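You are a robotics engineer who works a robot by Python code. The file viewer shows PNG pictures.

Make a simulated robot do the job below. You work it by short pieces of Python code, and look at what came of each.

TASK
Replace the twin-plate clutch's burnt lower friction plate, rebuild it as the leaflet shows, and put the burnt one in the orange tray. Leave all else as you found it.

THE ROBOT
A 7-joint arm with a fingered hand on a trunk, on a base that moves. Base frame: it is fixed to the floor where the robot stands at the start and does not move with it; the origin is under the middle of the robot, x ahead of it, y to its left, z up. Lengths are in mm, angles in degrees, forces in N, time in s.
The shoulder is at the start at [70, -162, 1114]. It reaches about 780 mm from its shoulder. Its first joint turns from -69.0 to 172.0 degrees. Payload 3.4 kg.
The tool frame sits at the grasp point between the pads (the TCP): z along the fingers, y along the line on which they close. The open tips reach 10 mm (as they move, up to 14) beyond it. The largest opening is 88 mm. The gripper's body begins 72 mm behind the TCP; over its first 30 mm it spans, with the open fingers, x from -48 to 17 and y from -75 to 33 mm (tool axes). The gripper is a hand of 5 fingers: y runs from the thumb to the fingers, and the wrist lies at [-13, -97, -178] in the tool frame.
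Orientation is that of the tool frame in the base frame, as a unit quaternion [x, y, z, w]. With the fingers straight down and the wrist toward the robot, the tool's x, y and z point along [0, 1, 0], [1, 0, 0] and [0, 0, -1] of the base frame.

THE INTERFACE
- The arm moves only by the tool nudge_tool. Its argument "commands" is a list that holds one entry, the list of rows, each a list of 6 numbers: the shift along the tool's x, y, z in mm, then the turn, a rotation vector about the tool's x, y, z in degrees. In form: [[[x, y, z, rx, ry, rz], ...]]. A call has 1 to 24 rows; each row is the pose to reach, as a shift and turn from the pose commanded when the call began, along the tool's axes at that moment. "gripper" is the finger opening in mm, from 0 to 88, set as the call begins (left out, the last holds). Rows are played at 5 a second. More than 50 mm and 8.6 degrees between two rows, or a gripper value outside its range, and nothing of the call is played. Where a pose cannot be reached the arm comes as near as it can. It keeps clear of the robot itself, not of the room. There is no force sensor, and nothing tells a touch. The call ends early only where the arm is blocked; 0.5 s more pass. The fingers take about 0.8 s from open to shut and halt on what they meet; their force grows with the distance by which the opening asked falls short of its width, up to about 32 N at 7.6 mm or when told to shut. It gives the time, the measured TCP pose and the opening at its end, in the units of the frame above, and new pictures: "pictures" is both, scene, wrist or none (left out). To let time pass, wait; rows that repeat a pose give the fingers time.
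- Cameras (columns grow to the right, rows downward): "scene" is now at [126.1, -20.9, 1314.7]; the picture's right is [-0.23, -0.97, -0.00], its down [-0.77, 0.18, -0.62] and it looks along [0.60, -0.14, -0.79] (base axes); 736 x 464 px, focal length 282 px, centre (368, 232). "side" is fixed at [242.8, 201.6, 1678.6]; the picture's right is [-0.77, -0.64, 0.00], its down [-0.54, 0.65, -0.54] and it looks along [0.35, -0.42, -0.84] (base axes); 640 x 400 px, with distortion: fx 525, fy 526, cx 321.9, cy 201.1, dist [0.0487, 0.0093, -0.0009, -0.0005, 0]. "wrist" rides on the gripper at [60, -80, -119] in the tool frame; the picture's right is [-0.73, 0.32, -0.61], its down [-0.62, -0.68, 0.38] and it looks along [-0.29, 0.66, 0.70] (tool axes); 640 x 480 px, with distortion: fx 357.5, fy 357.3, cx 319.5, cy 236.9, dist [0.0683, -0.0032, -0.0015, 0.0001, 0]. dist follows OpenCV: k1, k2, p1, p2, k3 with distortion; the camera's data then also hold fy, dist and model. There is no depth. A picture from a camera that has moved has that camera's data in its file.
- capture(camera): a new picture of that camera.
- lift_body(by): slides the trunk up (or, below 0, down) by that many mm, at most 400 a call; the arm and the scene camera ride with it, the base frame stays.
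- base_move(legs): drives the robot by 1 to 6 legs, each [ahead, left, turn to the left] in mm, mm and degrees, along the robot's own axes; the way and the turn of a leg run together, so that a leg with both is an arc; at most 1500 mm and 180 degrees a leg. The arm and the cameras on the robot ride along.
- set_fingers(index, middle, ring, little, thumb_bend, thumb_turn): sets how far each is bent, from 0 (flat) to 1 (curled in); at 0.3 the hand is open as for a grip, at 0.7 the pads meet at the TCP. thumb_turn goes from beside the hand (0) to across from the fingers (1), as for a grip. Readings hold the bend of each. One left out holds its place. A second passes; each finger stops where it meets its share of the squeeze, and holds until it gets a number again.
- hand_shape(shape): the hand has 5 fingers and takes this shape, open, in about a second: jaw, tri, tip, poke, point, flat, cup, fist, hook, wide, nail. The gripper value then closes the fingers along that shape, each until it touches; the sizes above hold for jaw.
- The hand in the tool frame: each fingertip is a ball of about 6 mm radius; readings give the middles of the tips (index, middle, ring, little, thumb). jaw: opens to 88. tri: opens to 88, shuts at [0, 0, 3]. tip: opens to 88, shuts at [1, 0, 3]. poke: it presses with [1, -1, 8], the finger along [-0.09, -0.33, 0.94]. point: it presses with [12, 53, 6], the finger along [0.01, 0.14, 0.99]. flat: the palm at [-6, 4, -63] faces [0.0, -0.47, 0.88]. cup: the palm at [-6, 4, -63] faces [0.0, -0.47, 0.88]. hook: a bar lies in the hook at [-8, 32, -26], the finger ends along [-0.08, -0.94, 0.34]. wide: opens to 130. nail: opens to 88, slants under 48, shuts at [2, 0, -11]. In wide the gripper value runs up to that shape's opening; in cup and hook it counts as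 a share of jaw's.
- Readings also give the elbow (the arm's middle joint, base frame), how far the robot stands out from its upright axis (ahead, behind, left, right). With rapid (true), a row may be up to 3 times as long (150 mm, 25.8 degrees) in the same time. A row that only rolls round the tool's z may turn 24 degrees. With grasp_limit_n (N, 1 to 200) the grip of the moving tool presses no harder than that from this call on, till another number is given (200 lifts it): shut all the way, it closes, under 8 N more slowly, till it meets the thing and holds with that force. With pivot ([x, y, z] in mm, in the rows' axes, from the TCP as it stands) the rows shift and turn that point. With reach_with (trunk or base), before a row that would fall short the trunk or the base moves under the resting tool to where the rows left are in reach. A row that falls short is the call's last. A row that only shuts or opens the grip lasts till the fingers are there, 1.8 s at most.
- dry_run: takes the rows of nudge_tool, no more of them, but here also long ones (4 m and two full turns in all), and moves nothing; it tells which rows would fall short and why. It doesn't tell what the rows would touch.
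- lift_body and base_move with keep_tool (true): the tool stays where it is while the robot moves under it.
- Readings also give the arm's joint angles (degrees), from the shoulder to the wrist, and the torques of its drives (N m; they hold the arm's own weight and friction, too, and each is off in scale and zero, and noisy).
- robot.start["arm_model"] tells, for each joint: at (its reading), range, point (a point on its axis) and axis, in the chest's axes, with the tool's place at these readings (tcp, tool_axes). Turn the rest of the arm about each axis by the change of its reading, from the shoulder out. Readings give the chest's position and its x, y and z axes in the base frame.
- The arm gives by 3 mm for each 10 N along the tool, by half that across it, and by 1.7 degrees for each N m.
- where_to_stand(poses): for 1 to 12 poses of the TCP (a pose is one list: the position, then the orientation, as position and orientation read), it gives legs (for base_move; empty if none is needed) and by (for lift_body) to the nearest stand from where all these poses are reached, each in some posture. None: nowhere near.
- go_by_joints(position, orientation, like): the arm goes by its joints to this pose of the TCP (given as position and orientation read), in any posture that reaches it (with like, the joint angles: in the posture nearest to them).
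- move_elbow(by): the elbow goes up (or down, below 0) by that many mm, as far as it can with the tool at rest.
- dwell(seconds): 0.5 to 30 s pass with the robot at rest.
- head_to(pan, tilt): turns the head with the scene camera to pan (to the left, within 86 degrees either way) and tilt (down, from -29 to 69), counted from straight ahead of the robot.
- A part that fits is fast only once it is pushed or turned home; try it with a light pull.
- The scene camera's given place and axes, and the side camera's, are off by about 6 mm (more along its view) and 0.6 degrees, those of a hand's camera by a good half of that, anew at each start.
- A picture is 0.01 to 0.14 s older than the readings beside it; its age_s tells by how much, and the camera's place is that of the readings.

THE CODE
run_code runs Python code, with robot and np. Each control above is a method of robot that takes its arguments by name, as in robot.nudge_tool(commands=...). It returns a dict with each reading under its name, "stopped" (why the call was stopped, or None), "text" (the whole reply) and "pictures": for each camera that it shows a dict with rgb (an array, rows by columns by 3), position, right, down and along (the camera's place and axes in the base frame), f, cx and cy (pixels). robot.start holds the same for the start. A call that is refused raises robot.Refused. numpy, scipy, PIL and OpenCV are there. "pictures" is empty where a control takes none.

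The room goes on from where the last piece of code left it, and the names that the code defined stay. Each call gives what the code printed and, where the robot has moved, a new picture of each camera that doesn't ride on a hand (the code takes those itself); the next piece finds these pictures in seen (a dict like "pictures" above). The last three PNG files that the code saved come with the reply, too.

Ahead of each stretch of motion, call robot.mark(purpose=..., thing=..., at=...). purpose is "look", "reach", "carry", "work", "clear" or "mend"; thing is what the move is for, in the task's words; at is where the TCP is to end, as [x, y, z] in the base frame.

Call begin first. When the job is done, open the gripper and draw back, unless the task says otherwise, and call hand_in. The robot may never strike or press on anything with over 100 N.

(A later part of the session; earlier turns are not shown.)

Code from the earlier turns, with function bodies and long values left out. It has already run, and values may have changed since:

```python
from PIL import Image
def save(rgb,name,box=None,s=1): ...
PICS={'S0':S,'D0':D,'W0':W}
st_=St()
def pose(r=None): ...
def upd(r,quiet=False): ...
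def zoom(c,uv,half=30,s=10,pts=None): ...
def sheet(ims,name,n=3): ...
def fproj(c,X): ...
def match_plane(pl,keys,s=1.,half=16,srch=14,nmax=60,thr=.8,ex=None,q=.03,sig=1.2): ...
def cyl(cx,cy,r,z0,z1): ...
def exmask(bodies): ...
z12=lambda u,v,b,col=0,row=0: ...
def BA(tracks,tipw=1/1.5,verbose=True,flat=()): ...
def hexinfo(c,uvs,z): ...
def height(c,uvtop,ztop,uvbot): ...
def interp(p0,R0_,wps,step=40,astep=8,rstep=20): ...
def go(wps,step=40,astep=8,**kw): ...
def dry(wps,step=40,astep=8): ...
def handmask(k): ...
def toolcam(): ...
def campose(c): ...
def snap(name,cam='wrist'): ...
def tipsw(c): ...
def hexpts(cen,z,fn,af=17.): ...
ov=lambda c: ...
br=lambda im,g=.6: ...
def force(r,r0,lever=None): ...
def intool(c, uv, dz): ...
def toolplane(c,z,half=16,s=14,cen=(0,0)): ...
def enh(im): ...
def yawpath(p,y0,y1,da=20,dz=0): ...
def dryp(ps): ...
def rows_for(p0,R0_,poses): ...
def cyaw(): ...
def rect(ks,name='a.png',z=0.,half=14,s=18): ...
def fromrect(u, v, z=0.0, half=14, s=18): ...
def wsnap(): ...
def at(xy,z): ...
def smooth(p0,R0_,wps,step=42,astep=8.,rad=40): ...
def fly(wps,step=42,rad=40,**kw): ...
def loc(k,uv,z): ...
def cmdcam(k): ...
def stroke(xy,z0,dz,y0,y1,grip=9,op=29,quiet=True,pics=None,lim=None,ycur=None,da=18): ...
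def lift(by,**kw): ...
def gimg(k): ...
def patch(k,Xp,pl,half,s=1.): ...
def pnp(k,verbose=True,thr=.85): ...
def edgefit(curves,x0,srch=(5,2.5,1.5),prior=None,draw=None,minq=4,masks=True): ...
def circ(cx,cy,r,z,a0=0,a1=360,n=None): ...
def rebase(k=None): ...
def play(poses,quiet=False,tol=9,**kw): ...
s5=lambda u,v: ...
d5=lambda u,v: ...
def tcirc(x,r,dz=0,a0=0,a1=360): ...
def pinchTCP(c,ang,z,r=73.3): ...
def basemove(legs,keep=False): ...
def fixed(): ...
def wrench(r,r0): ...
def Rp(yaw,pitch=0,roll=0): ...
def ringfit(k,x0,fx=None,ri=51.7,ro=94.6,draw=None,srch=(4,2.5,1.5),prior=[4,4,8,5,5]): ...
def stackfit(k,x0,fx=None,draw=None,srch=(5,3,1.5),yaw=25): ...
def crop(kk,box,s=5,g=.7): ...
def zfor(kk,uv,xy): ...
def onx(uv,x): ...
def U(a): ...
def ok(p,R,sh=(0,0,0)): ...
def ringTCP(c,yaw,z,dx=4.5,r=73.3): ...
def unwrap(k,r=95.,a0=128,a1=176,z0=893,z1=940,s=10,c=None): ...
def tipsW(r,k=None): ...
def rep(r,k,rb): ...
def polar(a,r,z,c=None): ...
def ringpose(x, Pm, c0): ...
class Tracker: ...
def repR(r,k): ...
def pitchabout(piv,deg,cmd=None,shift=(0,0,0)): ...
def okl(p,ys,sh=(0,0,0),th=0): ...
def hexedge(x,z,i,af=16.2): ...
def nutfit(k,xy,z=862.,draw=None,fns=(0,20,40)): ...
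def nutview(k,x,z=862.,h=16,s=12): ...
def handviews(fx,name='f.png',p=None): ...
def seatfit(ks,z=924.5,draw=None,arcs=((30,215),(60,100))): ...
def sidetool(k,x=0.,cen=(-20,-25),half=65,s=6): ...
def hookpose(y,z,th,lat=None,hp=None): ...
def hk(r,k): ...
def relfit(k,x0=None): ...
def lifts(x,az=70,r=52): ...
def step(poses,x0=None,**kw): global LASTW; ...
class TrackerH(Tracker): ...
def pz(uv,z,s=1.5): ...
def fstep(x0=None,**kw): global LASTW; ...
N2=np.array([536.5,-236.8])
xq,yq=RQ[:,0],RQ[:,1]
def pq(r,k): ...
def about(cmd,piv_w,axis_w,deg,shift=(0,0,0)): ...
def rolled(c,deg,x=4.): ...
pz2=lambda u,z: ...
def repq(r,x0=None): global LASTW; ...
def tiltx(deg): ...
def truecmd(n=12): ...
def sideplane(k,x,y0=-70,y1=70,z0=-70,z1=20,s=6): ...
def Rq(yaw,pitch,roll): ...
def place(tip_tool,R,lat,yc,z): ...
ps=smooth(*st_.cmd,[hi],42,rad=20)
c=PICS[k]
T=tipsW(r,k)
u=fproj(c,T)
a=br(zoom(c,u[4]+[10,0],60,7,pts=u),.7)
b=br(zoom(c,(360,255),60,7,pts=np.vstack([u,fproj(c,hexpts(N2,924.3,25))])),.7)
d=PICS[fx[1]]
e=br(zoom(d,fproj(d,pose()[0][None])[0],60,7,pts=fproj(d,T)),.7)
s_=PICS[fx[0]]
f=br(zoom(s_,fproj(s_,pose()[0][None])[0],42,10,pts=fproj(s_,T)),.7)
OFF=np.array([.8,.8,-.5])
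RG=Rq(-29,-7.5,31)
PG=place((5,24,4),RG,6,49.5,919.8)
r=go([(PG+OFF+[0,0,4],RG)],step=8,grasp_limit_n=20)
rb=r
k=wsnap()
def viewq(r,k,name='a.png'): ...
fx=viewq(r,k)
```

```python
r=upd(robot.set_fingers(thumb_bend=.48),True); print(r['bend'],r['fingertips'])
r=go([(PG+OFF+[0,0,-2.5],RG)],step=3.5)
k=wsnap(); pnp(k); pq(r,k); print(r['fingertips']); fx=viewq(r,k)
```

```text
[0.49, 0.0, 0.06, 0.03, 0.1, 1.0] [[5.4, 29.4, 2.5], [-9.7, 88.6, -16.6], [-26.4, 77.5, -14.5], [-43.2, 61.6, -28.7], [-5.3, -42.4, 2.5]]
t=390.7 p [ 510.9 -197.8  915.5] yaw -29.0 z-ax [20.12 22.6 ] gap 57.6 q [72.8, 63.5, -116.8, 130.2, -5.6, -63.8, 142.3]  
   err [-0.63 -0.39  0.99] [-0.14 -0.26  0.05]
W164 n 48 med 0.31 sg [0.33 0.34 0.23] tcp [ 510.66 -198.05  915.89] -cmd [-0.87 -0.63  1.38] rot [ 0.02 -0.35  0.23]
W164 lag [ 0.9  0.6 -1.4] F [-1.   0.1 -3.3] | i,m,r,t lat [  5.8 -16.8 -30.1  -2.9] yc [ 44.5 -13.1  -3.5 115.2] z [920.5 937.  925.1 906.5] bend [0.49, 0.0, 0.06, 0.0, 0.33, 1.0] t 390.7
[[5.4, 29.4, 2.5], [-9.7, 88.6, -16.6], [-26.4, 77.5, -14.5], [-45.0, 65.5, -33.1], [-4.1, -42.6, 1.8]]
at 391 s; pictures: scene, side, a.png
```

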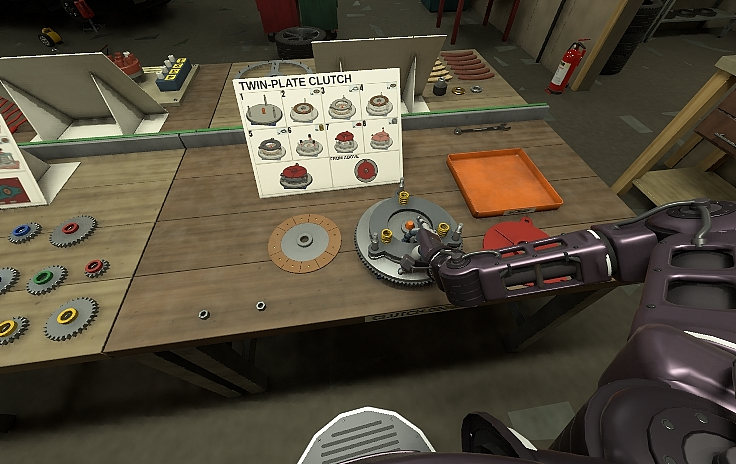

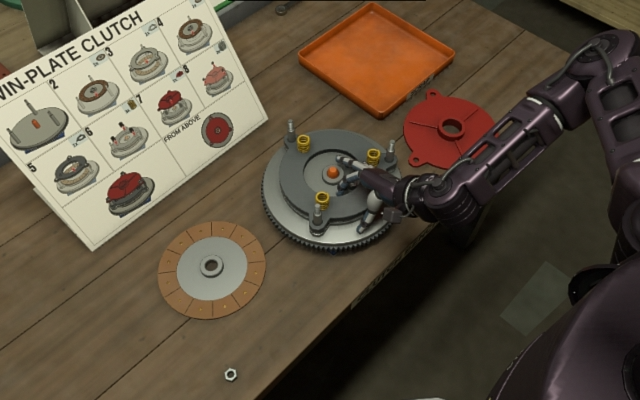

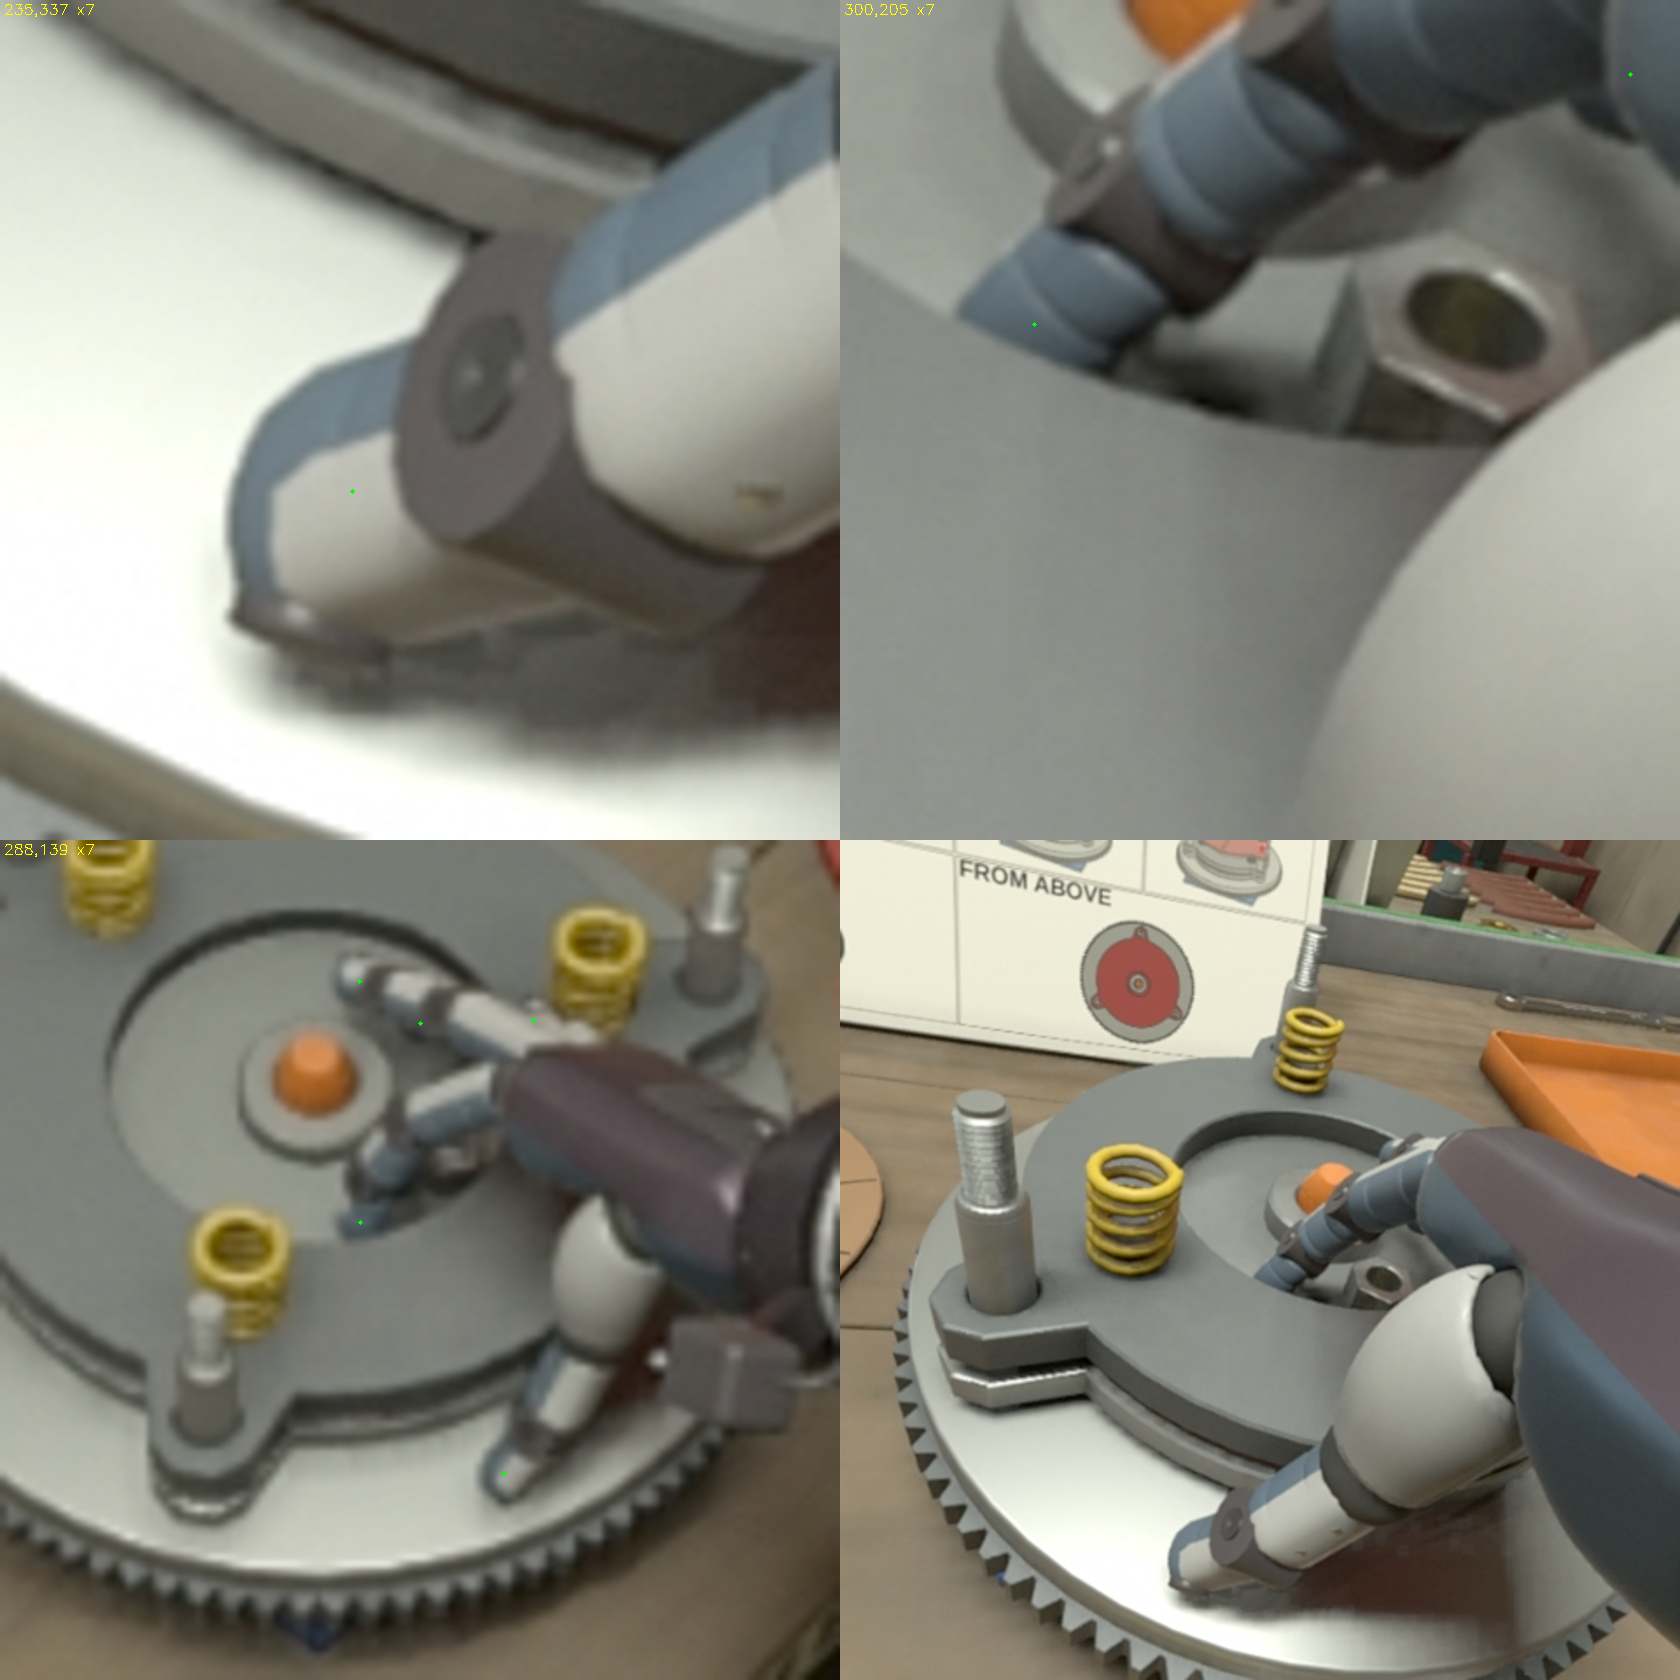

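```python
RG=Rq(-29,-7.5,27.5); PG=place((5,24,4),RG,6,49.5,919.8)
r=go([(PG+OFF+[0,0,-2.5],RG)],step=3.5)
print(r['bend'],r['fingertips'],np.round(force(r,rb)[0]@np.c_[xq,yq,[0,0,1]],1))
r=upd(robot.set_fingers(thumb_bend=.52,thumb_turn=1.),True); print(r['text'])
k=wsnap(); pnp(k); pq(r,k); print(r['fingertips']); fx=viewq(r,k)
```

```text
t=391.7 p [ 511.1 -196.6  916.4] yaw -28.7 z-ax [18.53 20.51] gap 57.7 q [74.4, 62.2, -116.8, 130.7, -1.1, -66.2, 139.0]  
   err [-0.42  0.73  1.5 ] [ 0.52 -0.05  0.39]
[0.49, 0.0, 0.06, 0.0, 0.33, 1.0] [[4.1, 30.6, 2.0], [-9.7, 88.6, -16.6], [-26.4, 77.5, -14.5], [-47.9, 64.9, -32.8], [-4.1, -42.6, 1.8]] [-0.2  1.8 -4.7]
time: 393.2
position: [510.6, -196.5, 916.5]
orientation: [0.825, 0.509, 0.237, -0.066]
finger_gap: 57.2
shape: fingers
bend: [0.46, 0.0, 0.06, 0.0, 0.33, 1.0]
fingertips: [[2.7, 31.9, 2.3], [-9.7, 88.6, -16.6], [-26.4, 77.5, -14.5], [-48.1, 64.6, -32.0], [-2.5, -40.3, 3.4]]
joint angles: [74.4, 62.1, -116.8, 130.8, -1.2, -66.8, 138.7]
joint torques: [4.97, 2.16, -0.86, 0.36, 0.24, -0.56, 0.07]
elbow: [295.6, -444.0, 1177.1]
trunk travel left (down, up): [-718.0, 222.0]
robot x, y, heading: [61.3, -21.6, -0.2]
stands out: [523.0, 261.0, 261.0, 492.0]
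chest position: [65.8, -22.7, 1233.4]
chest axes: [[1.0, 0.0004, -0.0001], [-0.0004, 1.0, 0.0013], [0.0001, -0.0013, 1.0]]
head pan, tilt: [-13.2, 52.0]
W165 n 42 med 0.22 sg [0.36 0.35 0.24] tcp [ 510.53 -196.89  916.57] -cmd [-0.99  0.44  1.68] rot [ 0.01 -0.15  0.42]
W165 lag [ 1.  -0.4 -1.7] F [-1.5  1.3 -3.8] | i,m,r,t lat [  4.4 -15.  -28.9  -0.2] yc [ 42.6 -12.4  -2.8 113.6] z [920.  938.5 927.5 907.1] bend [0.46, 0.0, 0.06, 0.0, 0.33, 1.0] t 393.2
[[2.7, 31.9, 2.3], [-9.7, 88.6, -16.6], [-26.4, 77.5, -14.5], [-48.1, 64.6, -32.0], [-2.5, -40.3, 3.4]]
at 393 s; pictures: scene, side, a.png
```

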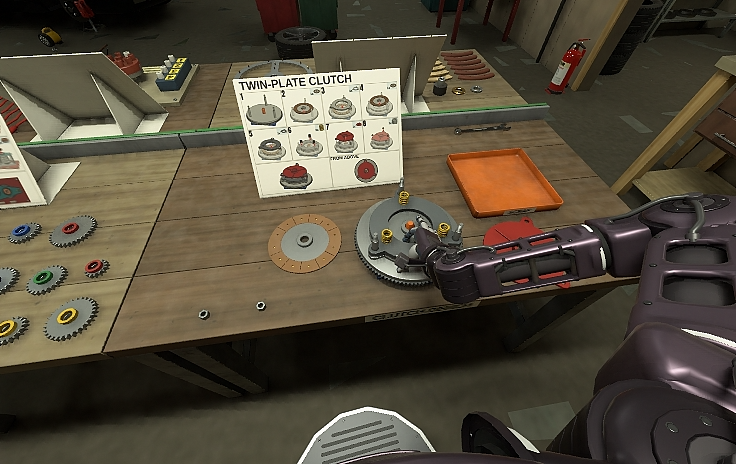

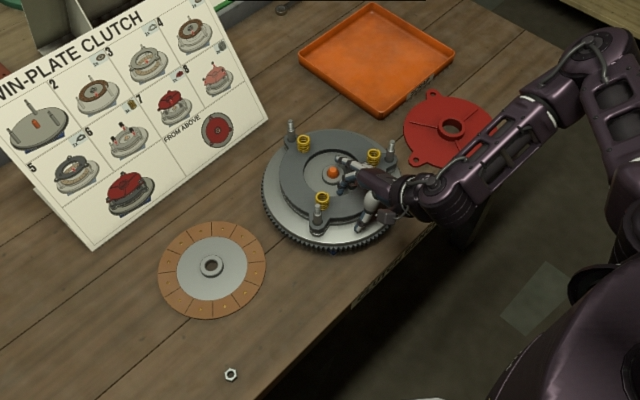

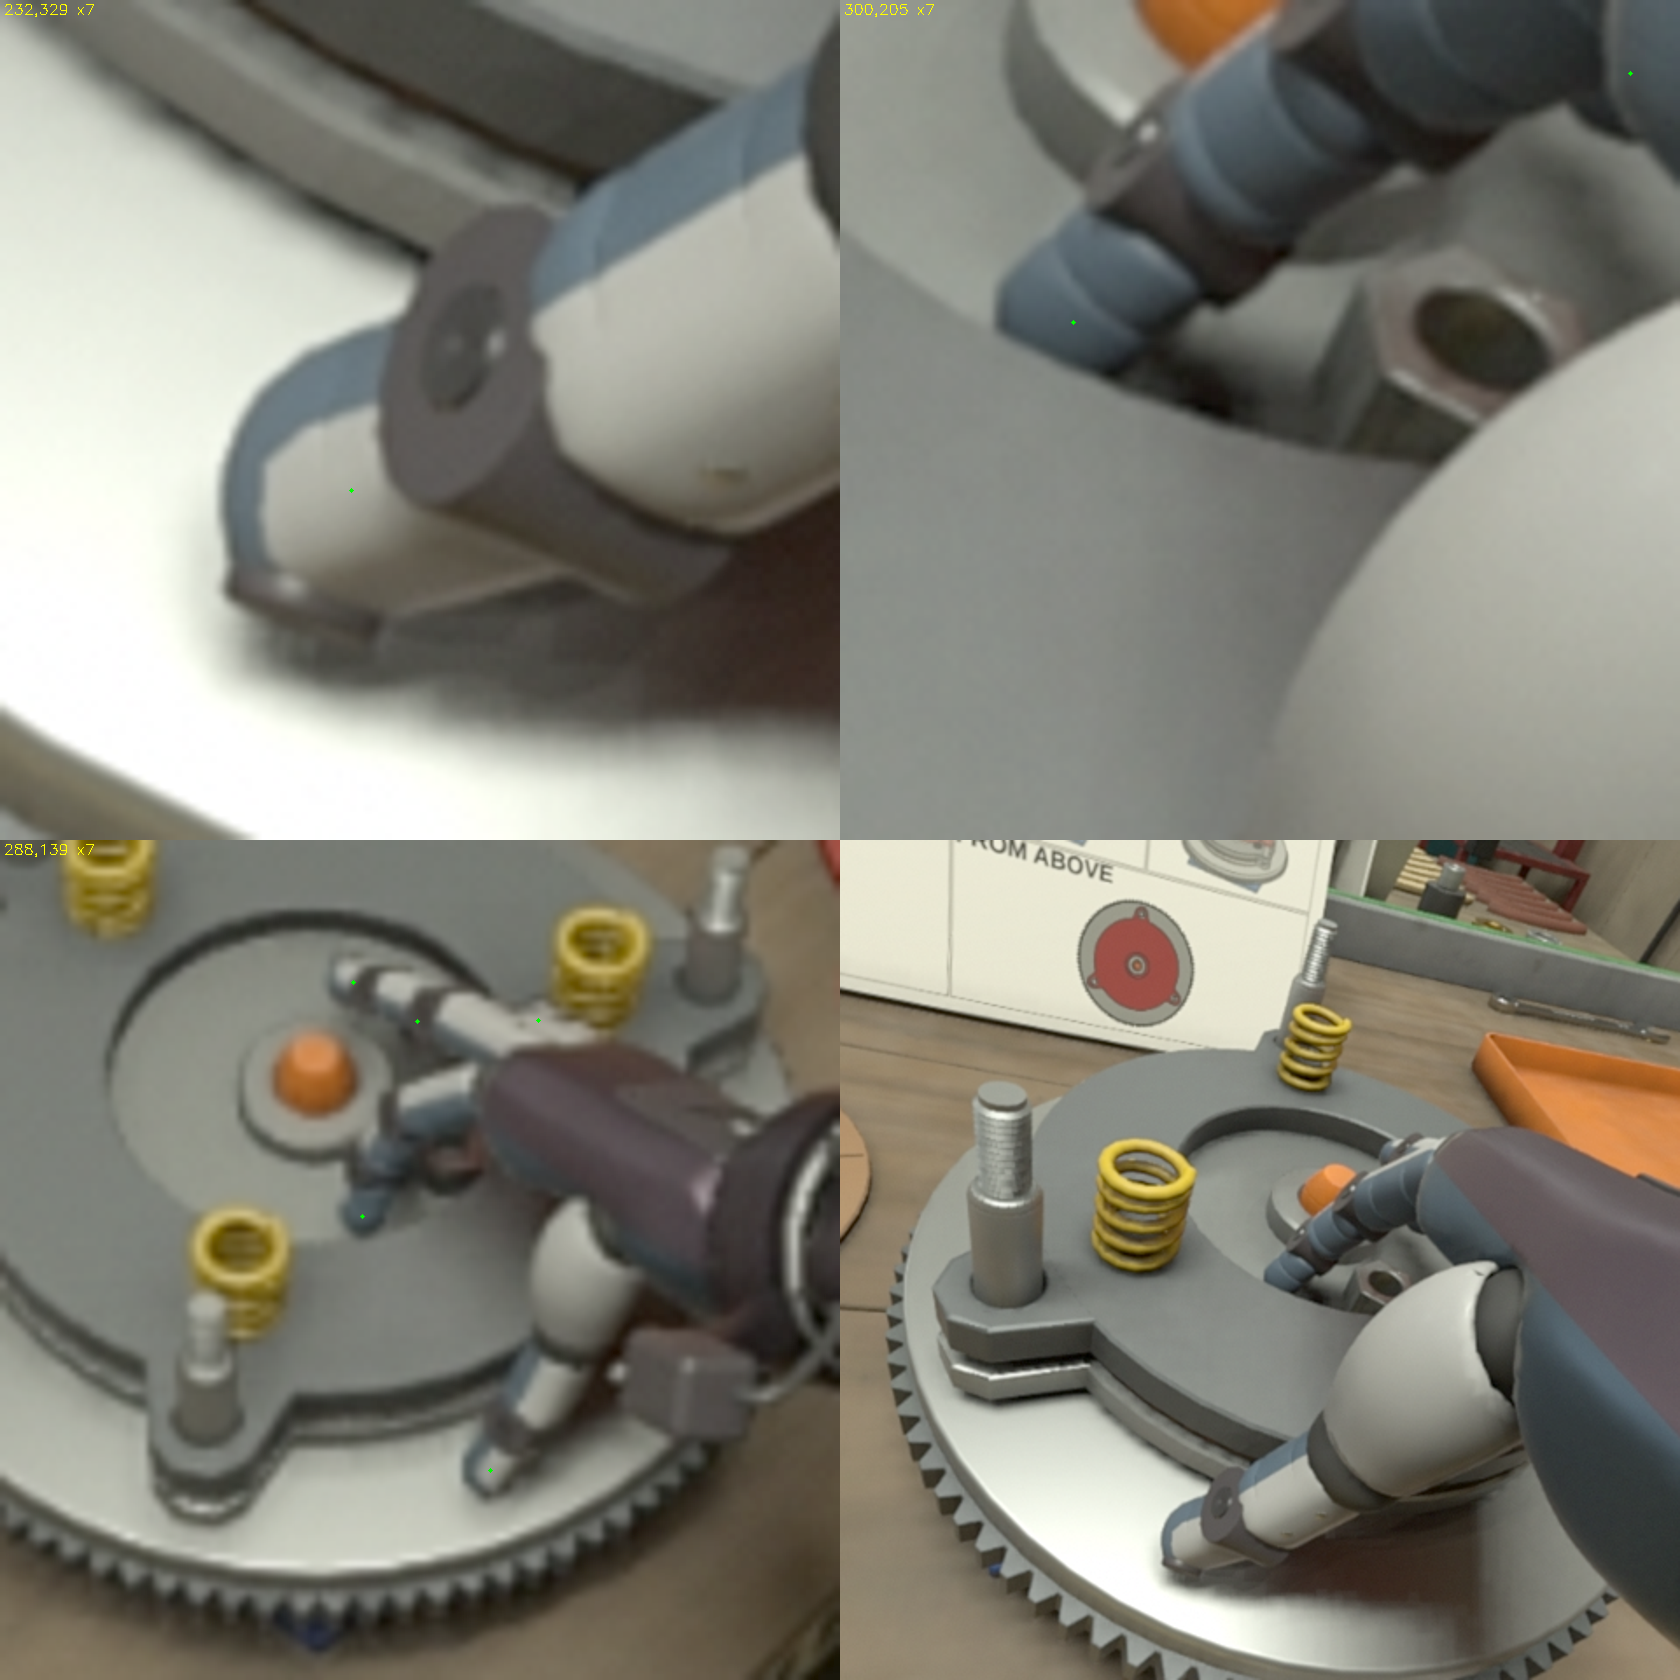

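```python
r=upd(robot.set_fingers(little=0.),True); print(r['bend'],r['fingertips'],np.round(force(r,rb)[0]@np.c_[xq,yq,[0,0,1]],1))
r=upd(robot.set_fingers(thumb_bend=.60),True)
k=wsnap(); pnp(k); pq(r,k); print(r['fingertips']); fx=viewq(r,k)
```

```text
[0.47, 0.0, 0.06, 0.01, 0.33, 1.0] [[4.8, 30.2, 3.7], [-9.7, 88.6, -16.6], [-26.4, 77.5, -14.5], [-43.7, 63.2, -31.2], [-2.0, -39.2, 3.0]] [ 3.3  1.3 -5.5]
W166 n 41 med 0.29 sg [0.36 0.35 0.24] tcp [ 510.95 -198.59  916.21] -cmd [-0.57 -1.26  1.31] rot [ 0.07 -0.13 -0.09]
W166 lag [ 0.6  1.3 -1.3] F [ 3.6  0.7 -4.5] | i,m,r,t lat [  8.5 -17.  -30.8  -0.2] yc [ 46.7 -13.4  -3.7 105.6] z [920.1 938.  927.  907.5] bend [0.51, 0.0, 0.06, 0.01, 0.33, 1.0] t 395.9
[[8.3, 26.6, 3.9], [-9.7, 88.6, -16.6], [-26.4, 77.5, -14.5], [-43.8, 64.2, -31.7], [-1.8, -33.5, 4.0]]
at 396 s; pictures: scene, side, a.png
```

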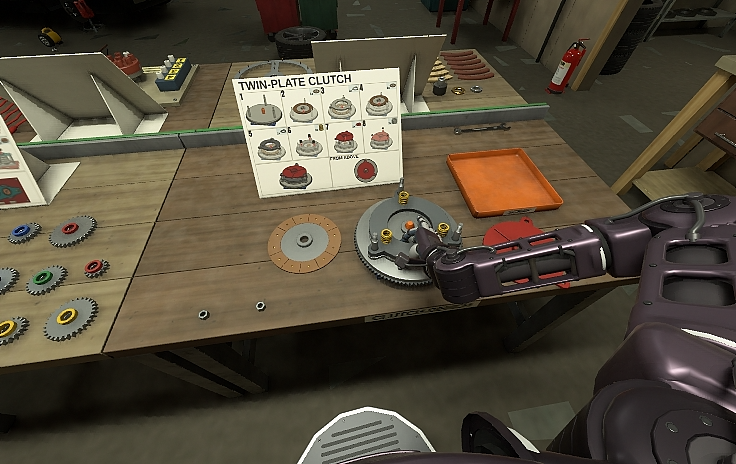

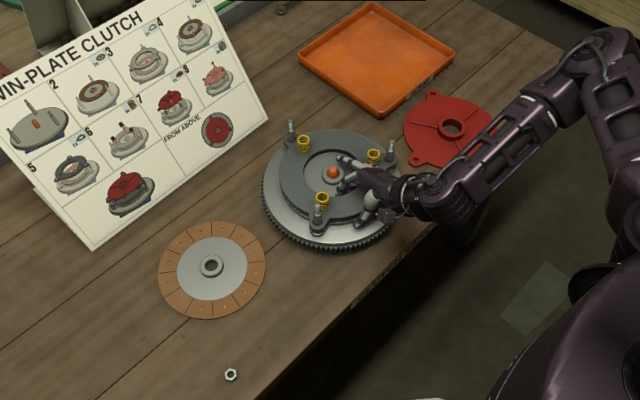

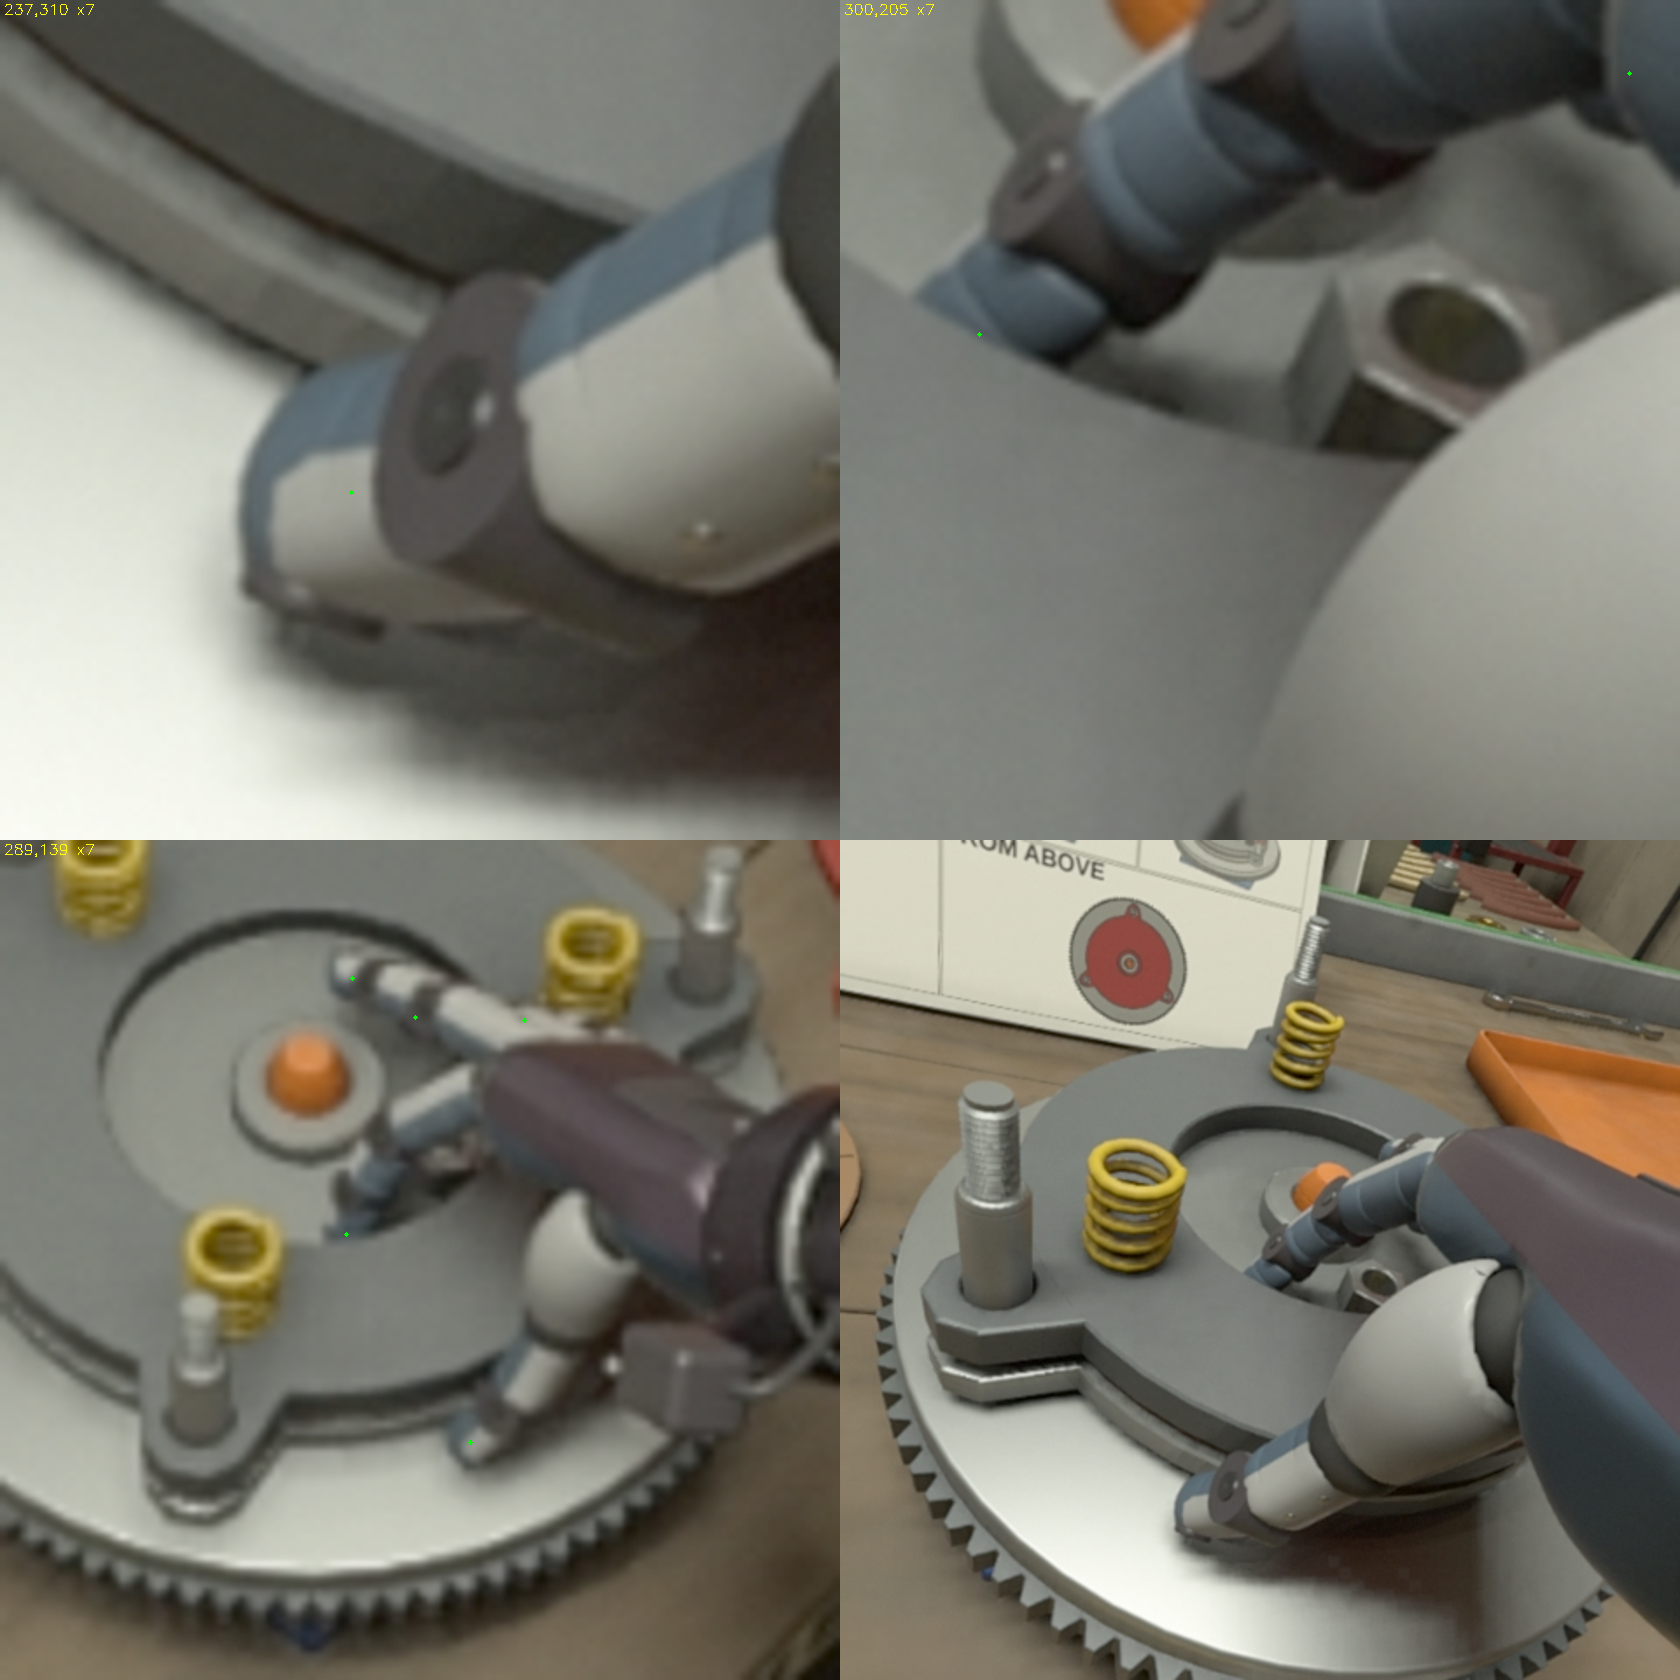

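```python
RG=Rq(-29,-4.5,26.5); PG=place((5,24,4),RG,6,49.5,919.8)
r=go([(PG+OFF+[0,0,-2.0],RG)],step=3.5)
k=wsnap(); pnp(k,False); pq(r,k); print(r['fingertips'],tipsW(r,k)[3])
r=upd(robot.set_fingers(index=.72,thumb_bend=.85),True); print(r['bend'],r['fingertips'],np.round(force(r,rb)[0]@np.c_[xq,yq,[0,0,1]],1))
r=upd(robot.dwell(seconds=.8),True)
k=wsnap(); pnp(k); pq(r,k); print(r['fingertips']); fx=viewq(r,k)
```

```text
t=396.7 p [ 510.4 -198.   918.8] yaw -29.0 z-ax [16.   20.55] gap 51.5 q [76.4, 62.6, -116.3, 130.6, 4.8, -65.1, 136.7]  
   err [-1.06 -0.72  2.04] [ 0.15 -0.09 -0.01]
W167 lag [ 0.6  1.8 -1.5] F [ 1.4  0.7 -3. ] | i,m,r,t lat [  3.1 -17.1 -31.   -0.8] yc [ 39.9 -14.6  -4.3 106.8] z [919.3 935.6 925.4 911.3] bend [0.46, 0.0, 0.06, 0.0, 0.33, 1.0] t 396.7
[[3.0, 33.0, 3.3], [-9.7, 88.6, -16.6], [-26.4, 77.5, -14.5], [-45.0, 64.3, -30.7], [-1.7, -34.3, 4.0]] [ 540.3 -277.1  930.4]
[0.47, 0.0, 0.06, 0.0, 0.83, 1.0] [[6.1, 30.7, 4.0], [-9.7, 88.6, -16.6], [-26.4, 77.5, -14.5], [-45.0, 64.3, -30.7], [-0.5, -18.5, 5.5]] [ 2.  10.2 -3.9]
W168 n 39 med 0.30 sg [0.39 0.35 0.27] tcp [ 505.5  -195.98  918.14] -cmd [-5.96  1.3   1.37] rot [ 0.28 -0.2   0.32]
W168 lag [ 6.  -1.3 -1.4] F [ 3.5 10.6 -4. ] | i,m,r,t lat [  7.9 -16.6 -30.7   1. ] yc [48.1 -8.5  1.7 97.3] z [920.7 935.6 925.3 911.9] bend [0.47, 0.0, 0.06, 0.0, 0.84, 1.0] t 398.8
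[[7.8, 31.1, 3.8], [-9.7, 88.6, -16.6], [-26.4, 77.5, -14.5], [-45.0, 64.3, -30.7], [-0.4, -18.6, 5.1]]
at 399 s; pictures: scene, side, a.png
```

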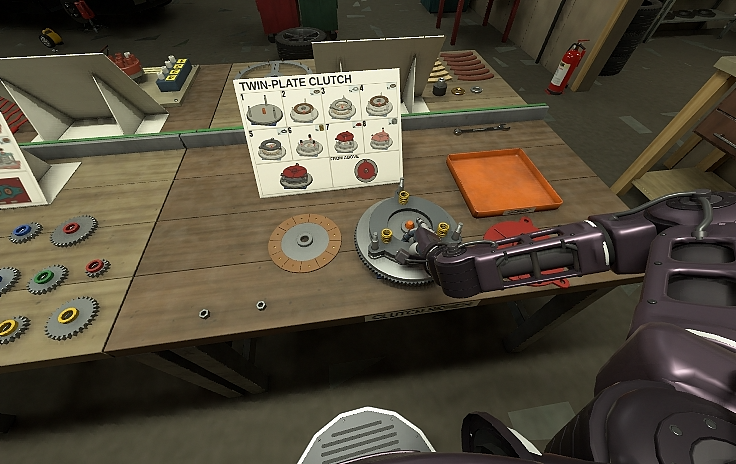

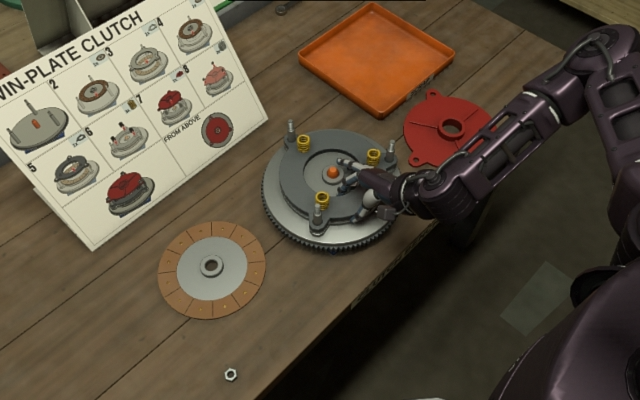

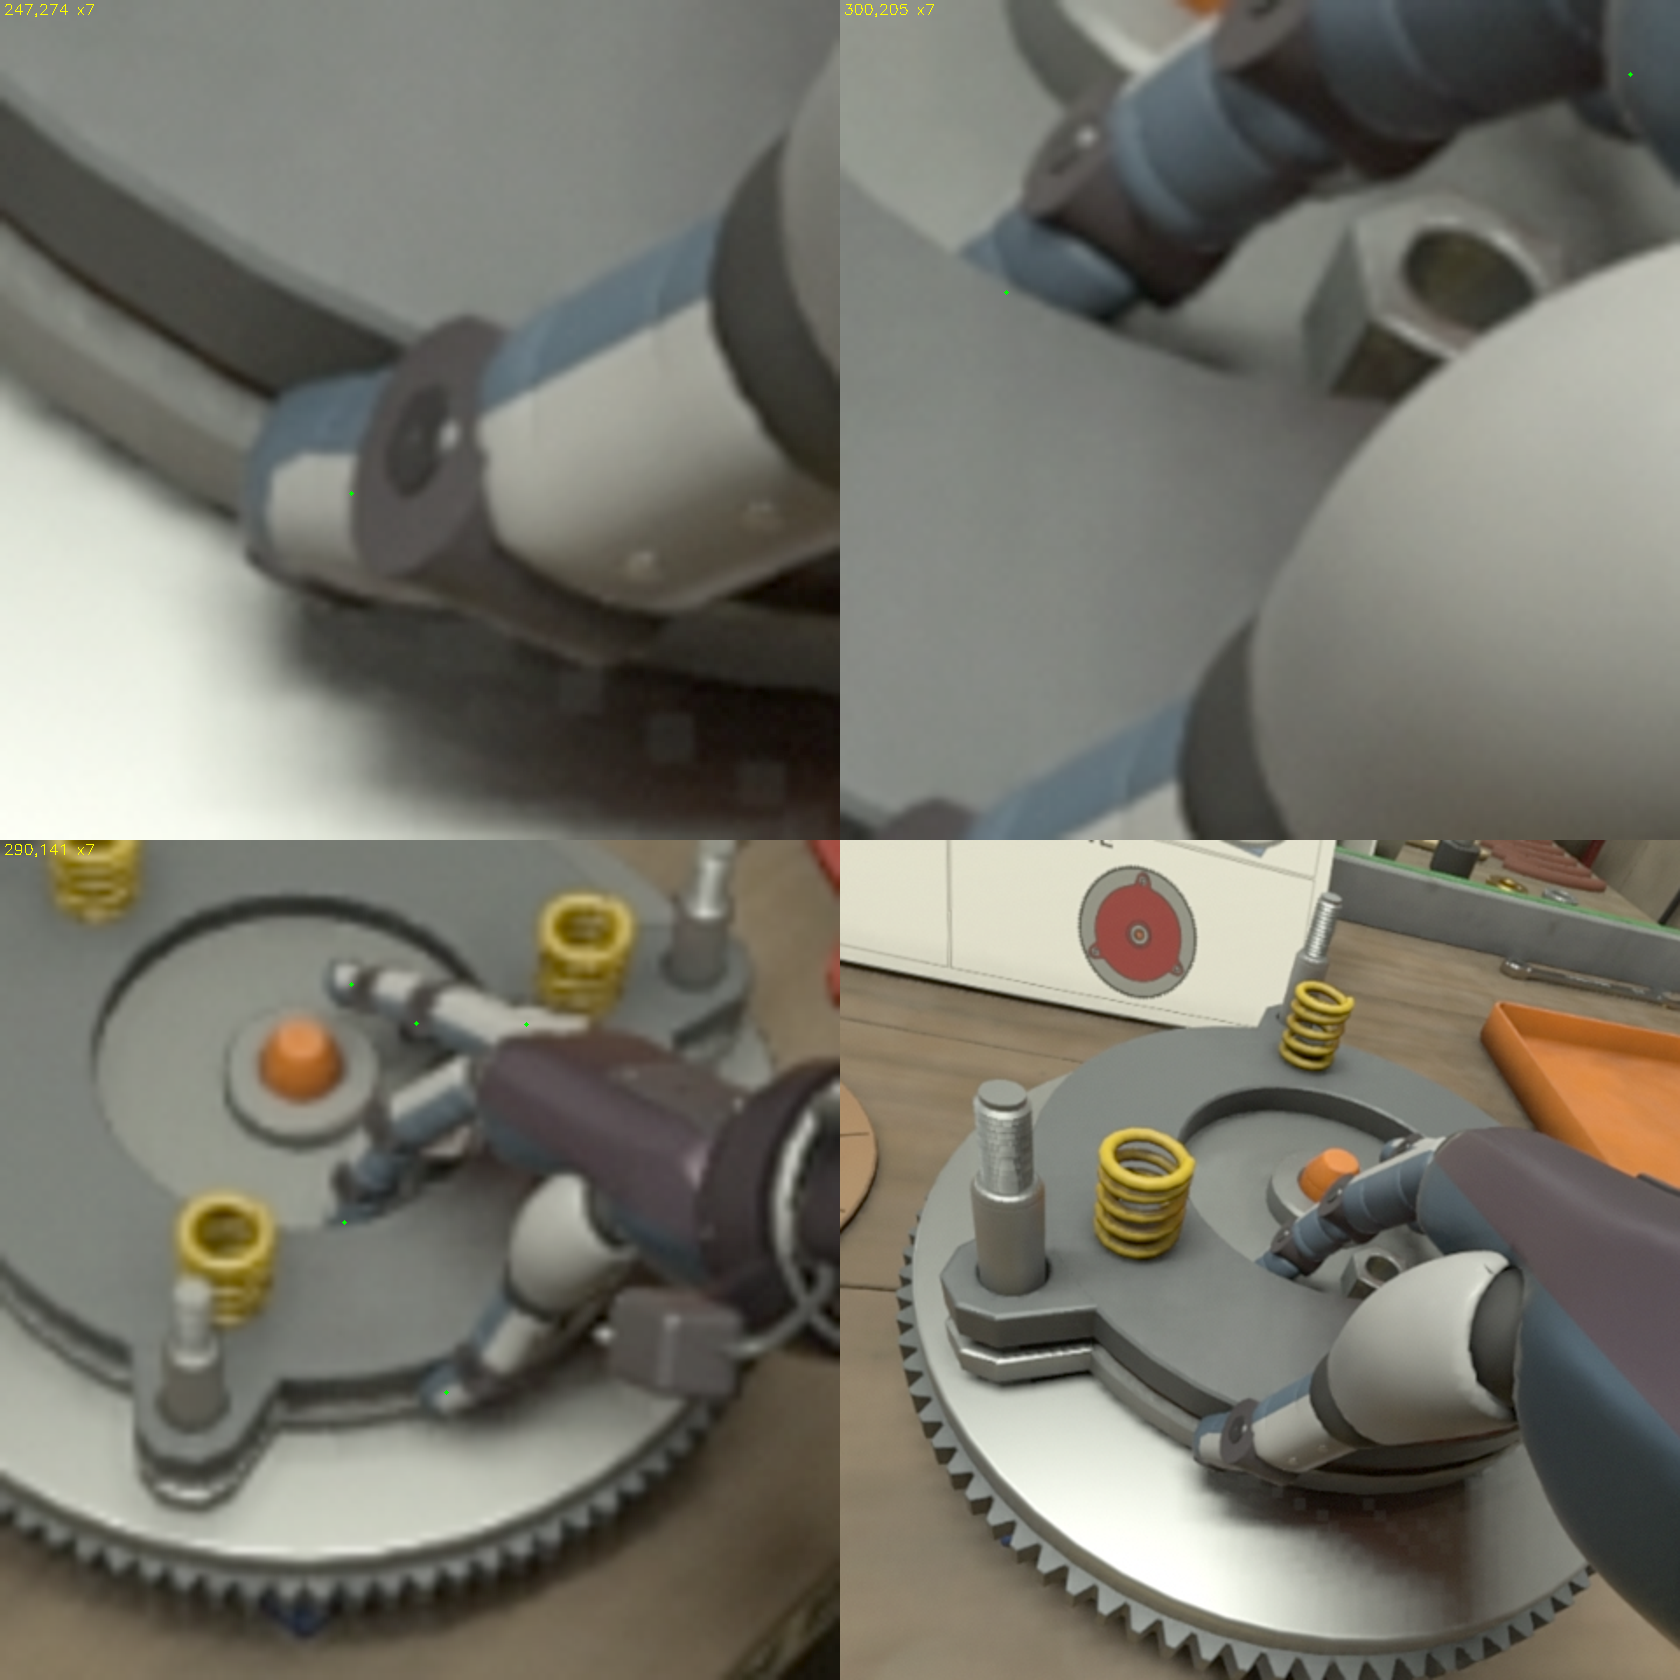

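```python
r=play([(st_.cmd[0]-1.*yq,RG),(st_.cmd[0]-2.*yq,RG),(st_.cmd[0]-2.*yq,RG),(st_.cmd[0]-2.*yq,RG)],grasp_limit_n=32,tol=14)
k=wsnap(); pnp(k); pq(r,k); print(r['fingertips']); fx=viewq(r,k)
```

```text
t=400.2 p [ 504.5 -195.7  918.3] yaw -28.5 z-ax [15.9  20.61] gap 33.9 q [75.8, 62.5, -116.5, 131.3, 3.9, -65.7, 137.0]  
   err [-5.21  0.61  1.54] [ 0.07 -0.18  0.49]
W169 n 37 med 0.32 sg [0.39 0.35 0.27] tcp [ 504.36 -196.41  917.12] -cmd [-5.35 -0.1   0.35] rot [ 0.17 -0.25  0.36]
W169 lag [ 5.3  0.1 -0.4] F [ 3.5  8.7 -1.3] | i,m,r,t lat [  7.  -17.4 -31.5   2.2] yc [48.9 -7.7  2.6 96.6] z [919.7 934.7 924.4 912. ] bend [0.46, 0.0, 0.06, 0.0, 0.85, 1.0] t 400.2
[[7.8, 31.1, 3.8], [-9.7, 88.6, -16.6], [-26.4, 77.5, -14.5], [-44.4, 66.8, -34.6], [2.0, -17.1, 5.2]]
at 400 s; pictures: scene, side, a.png
```

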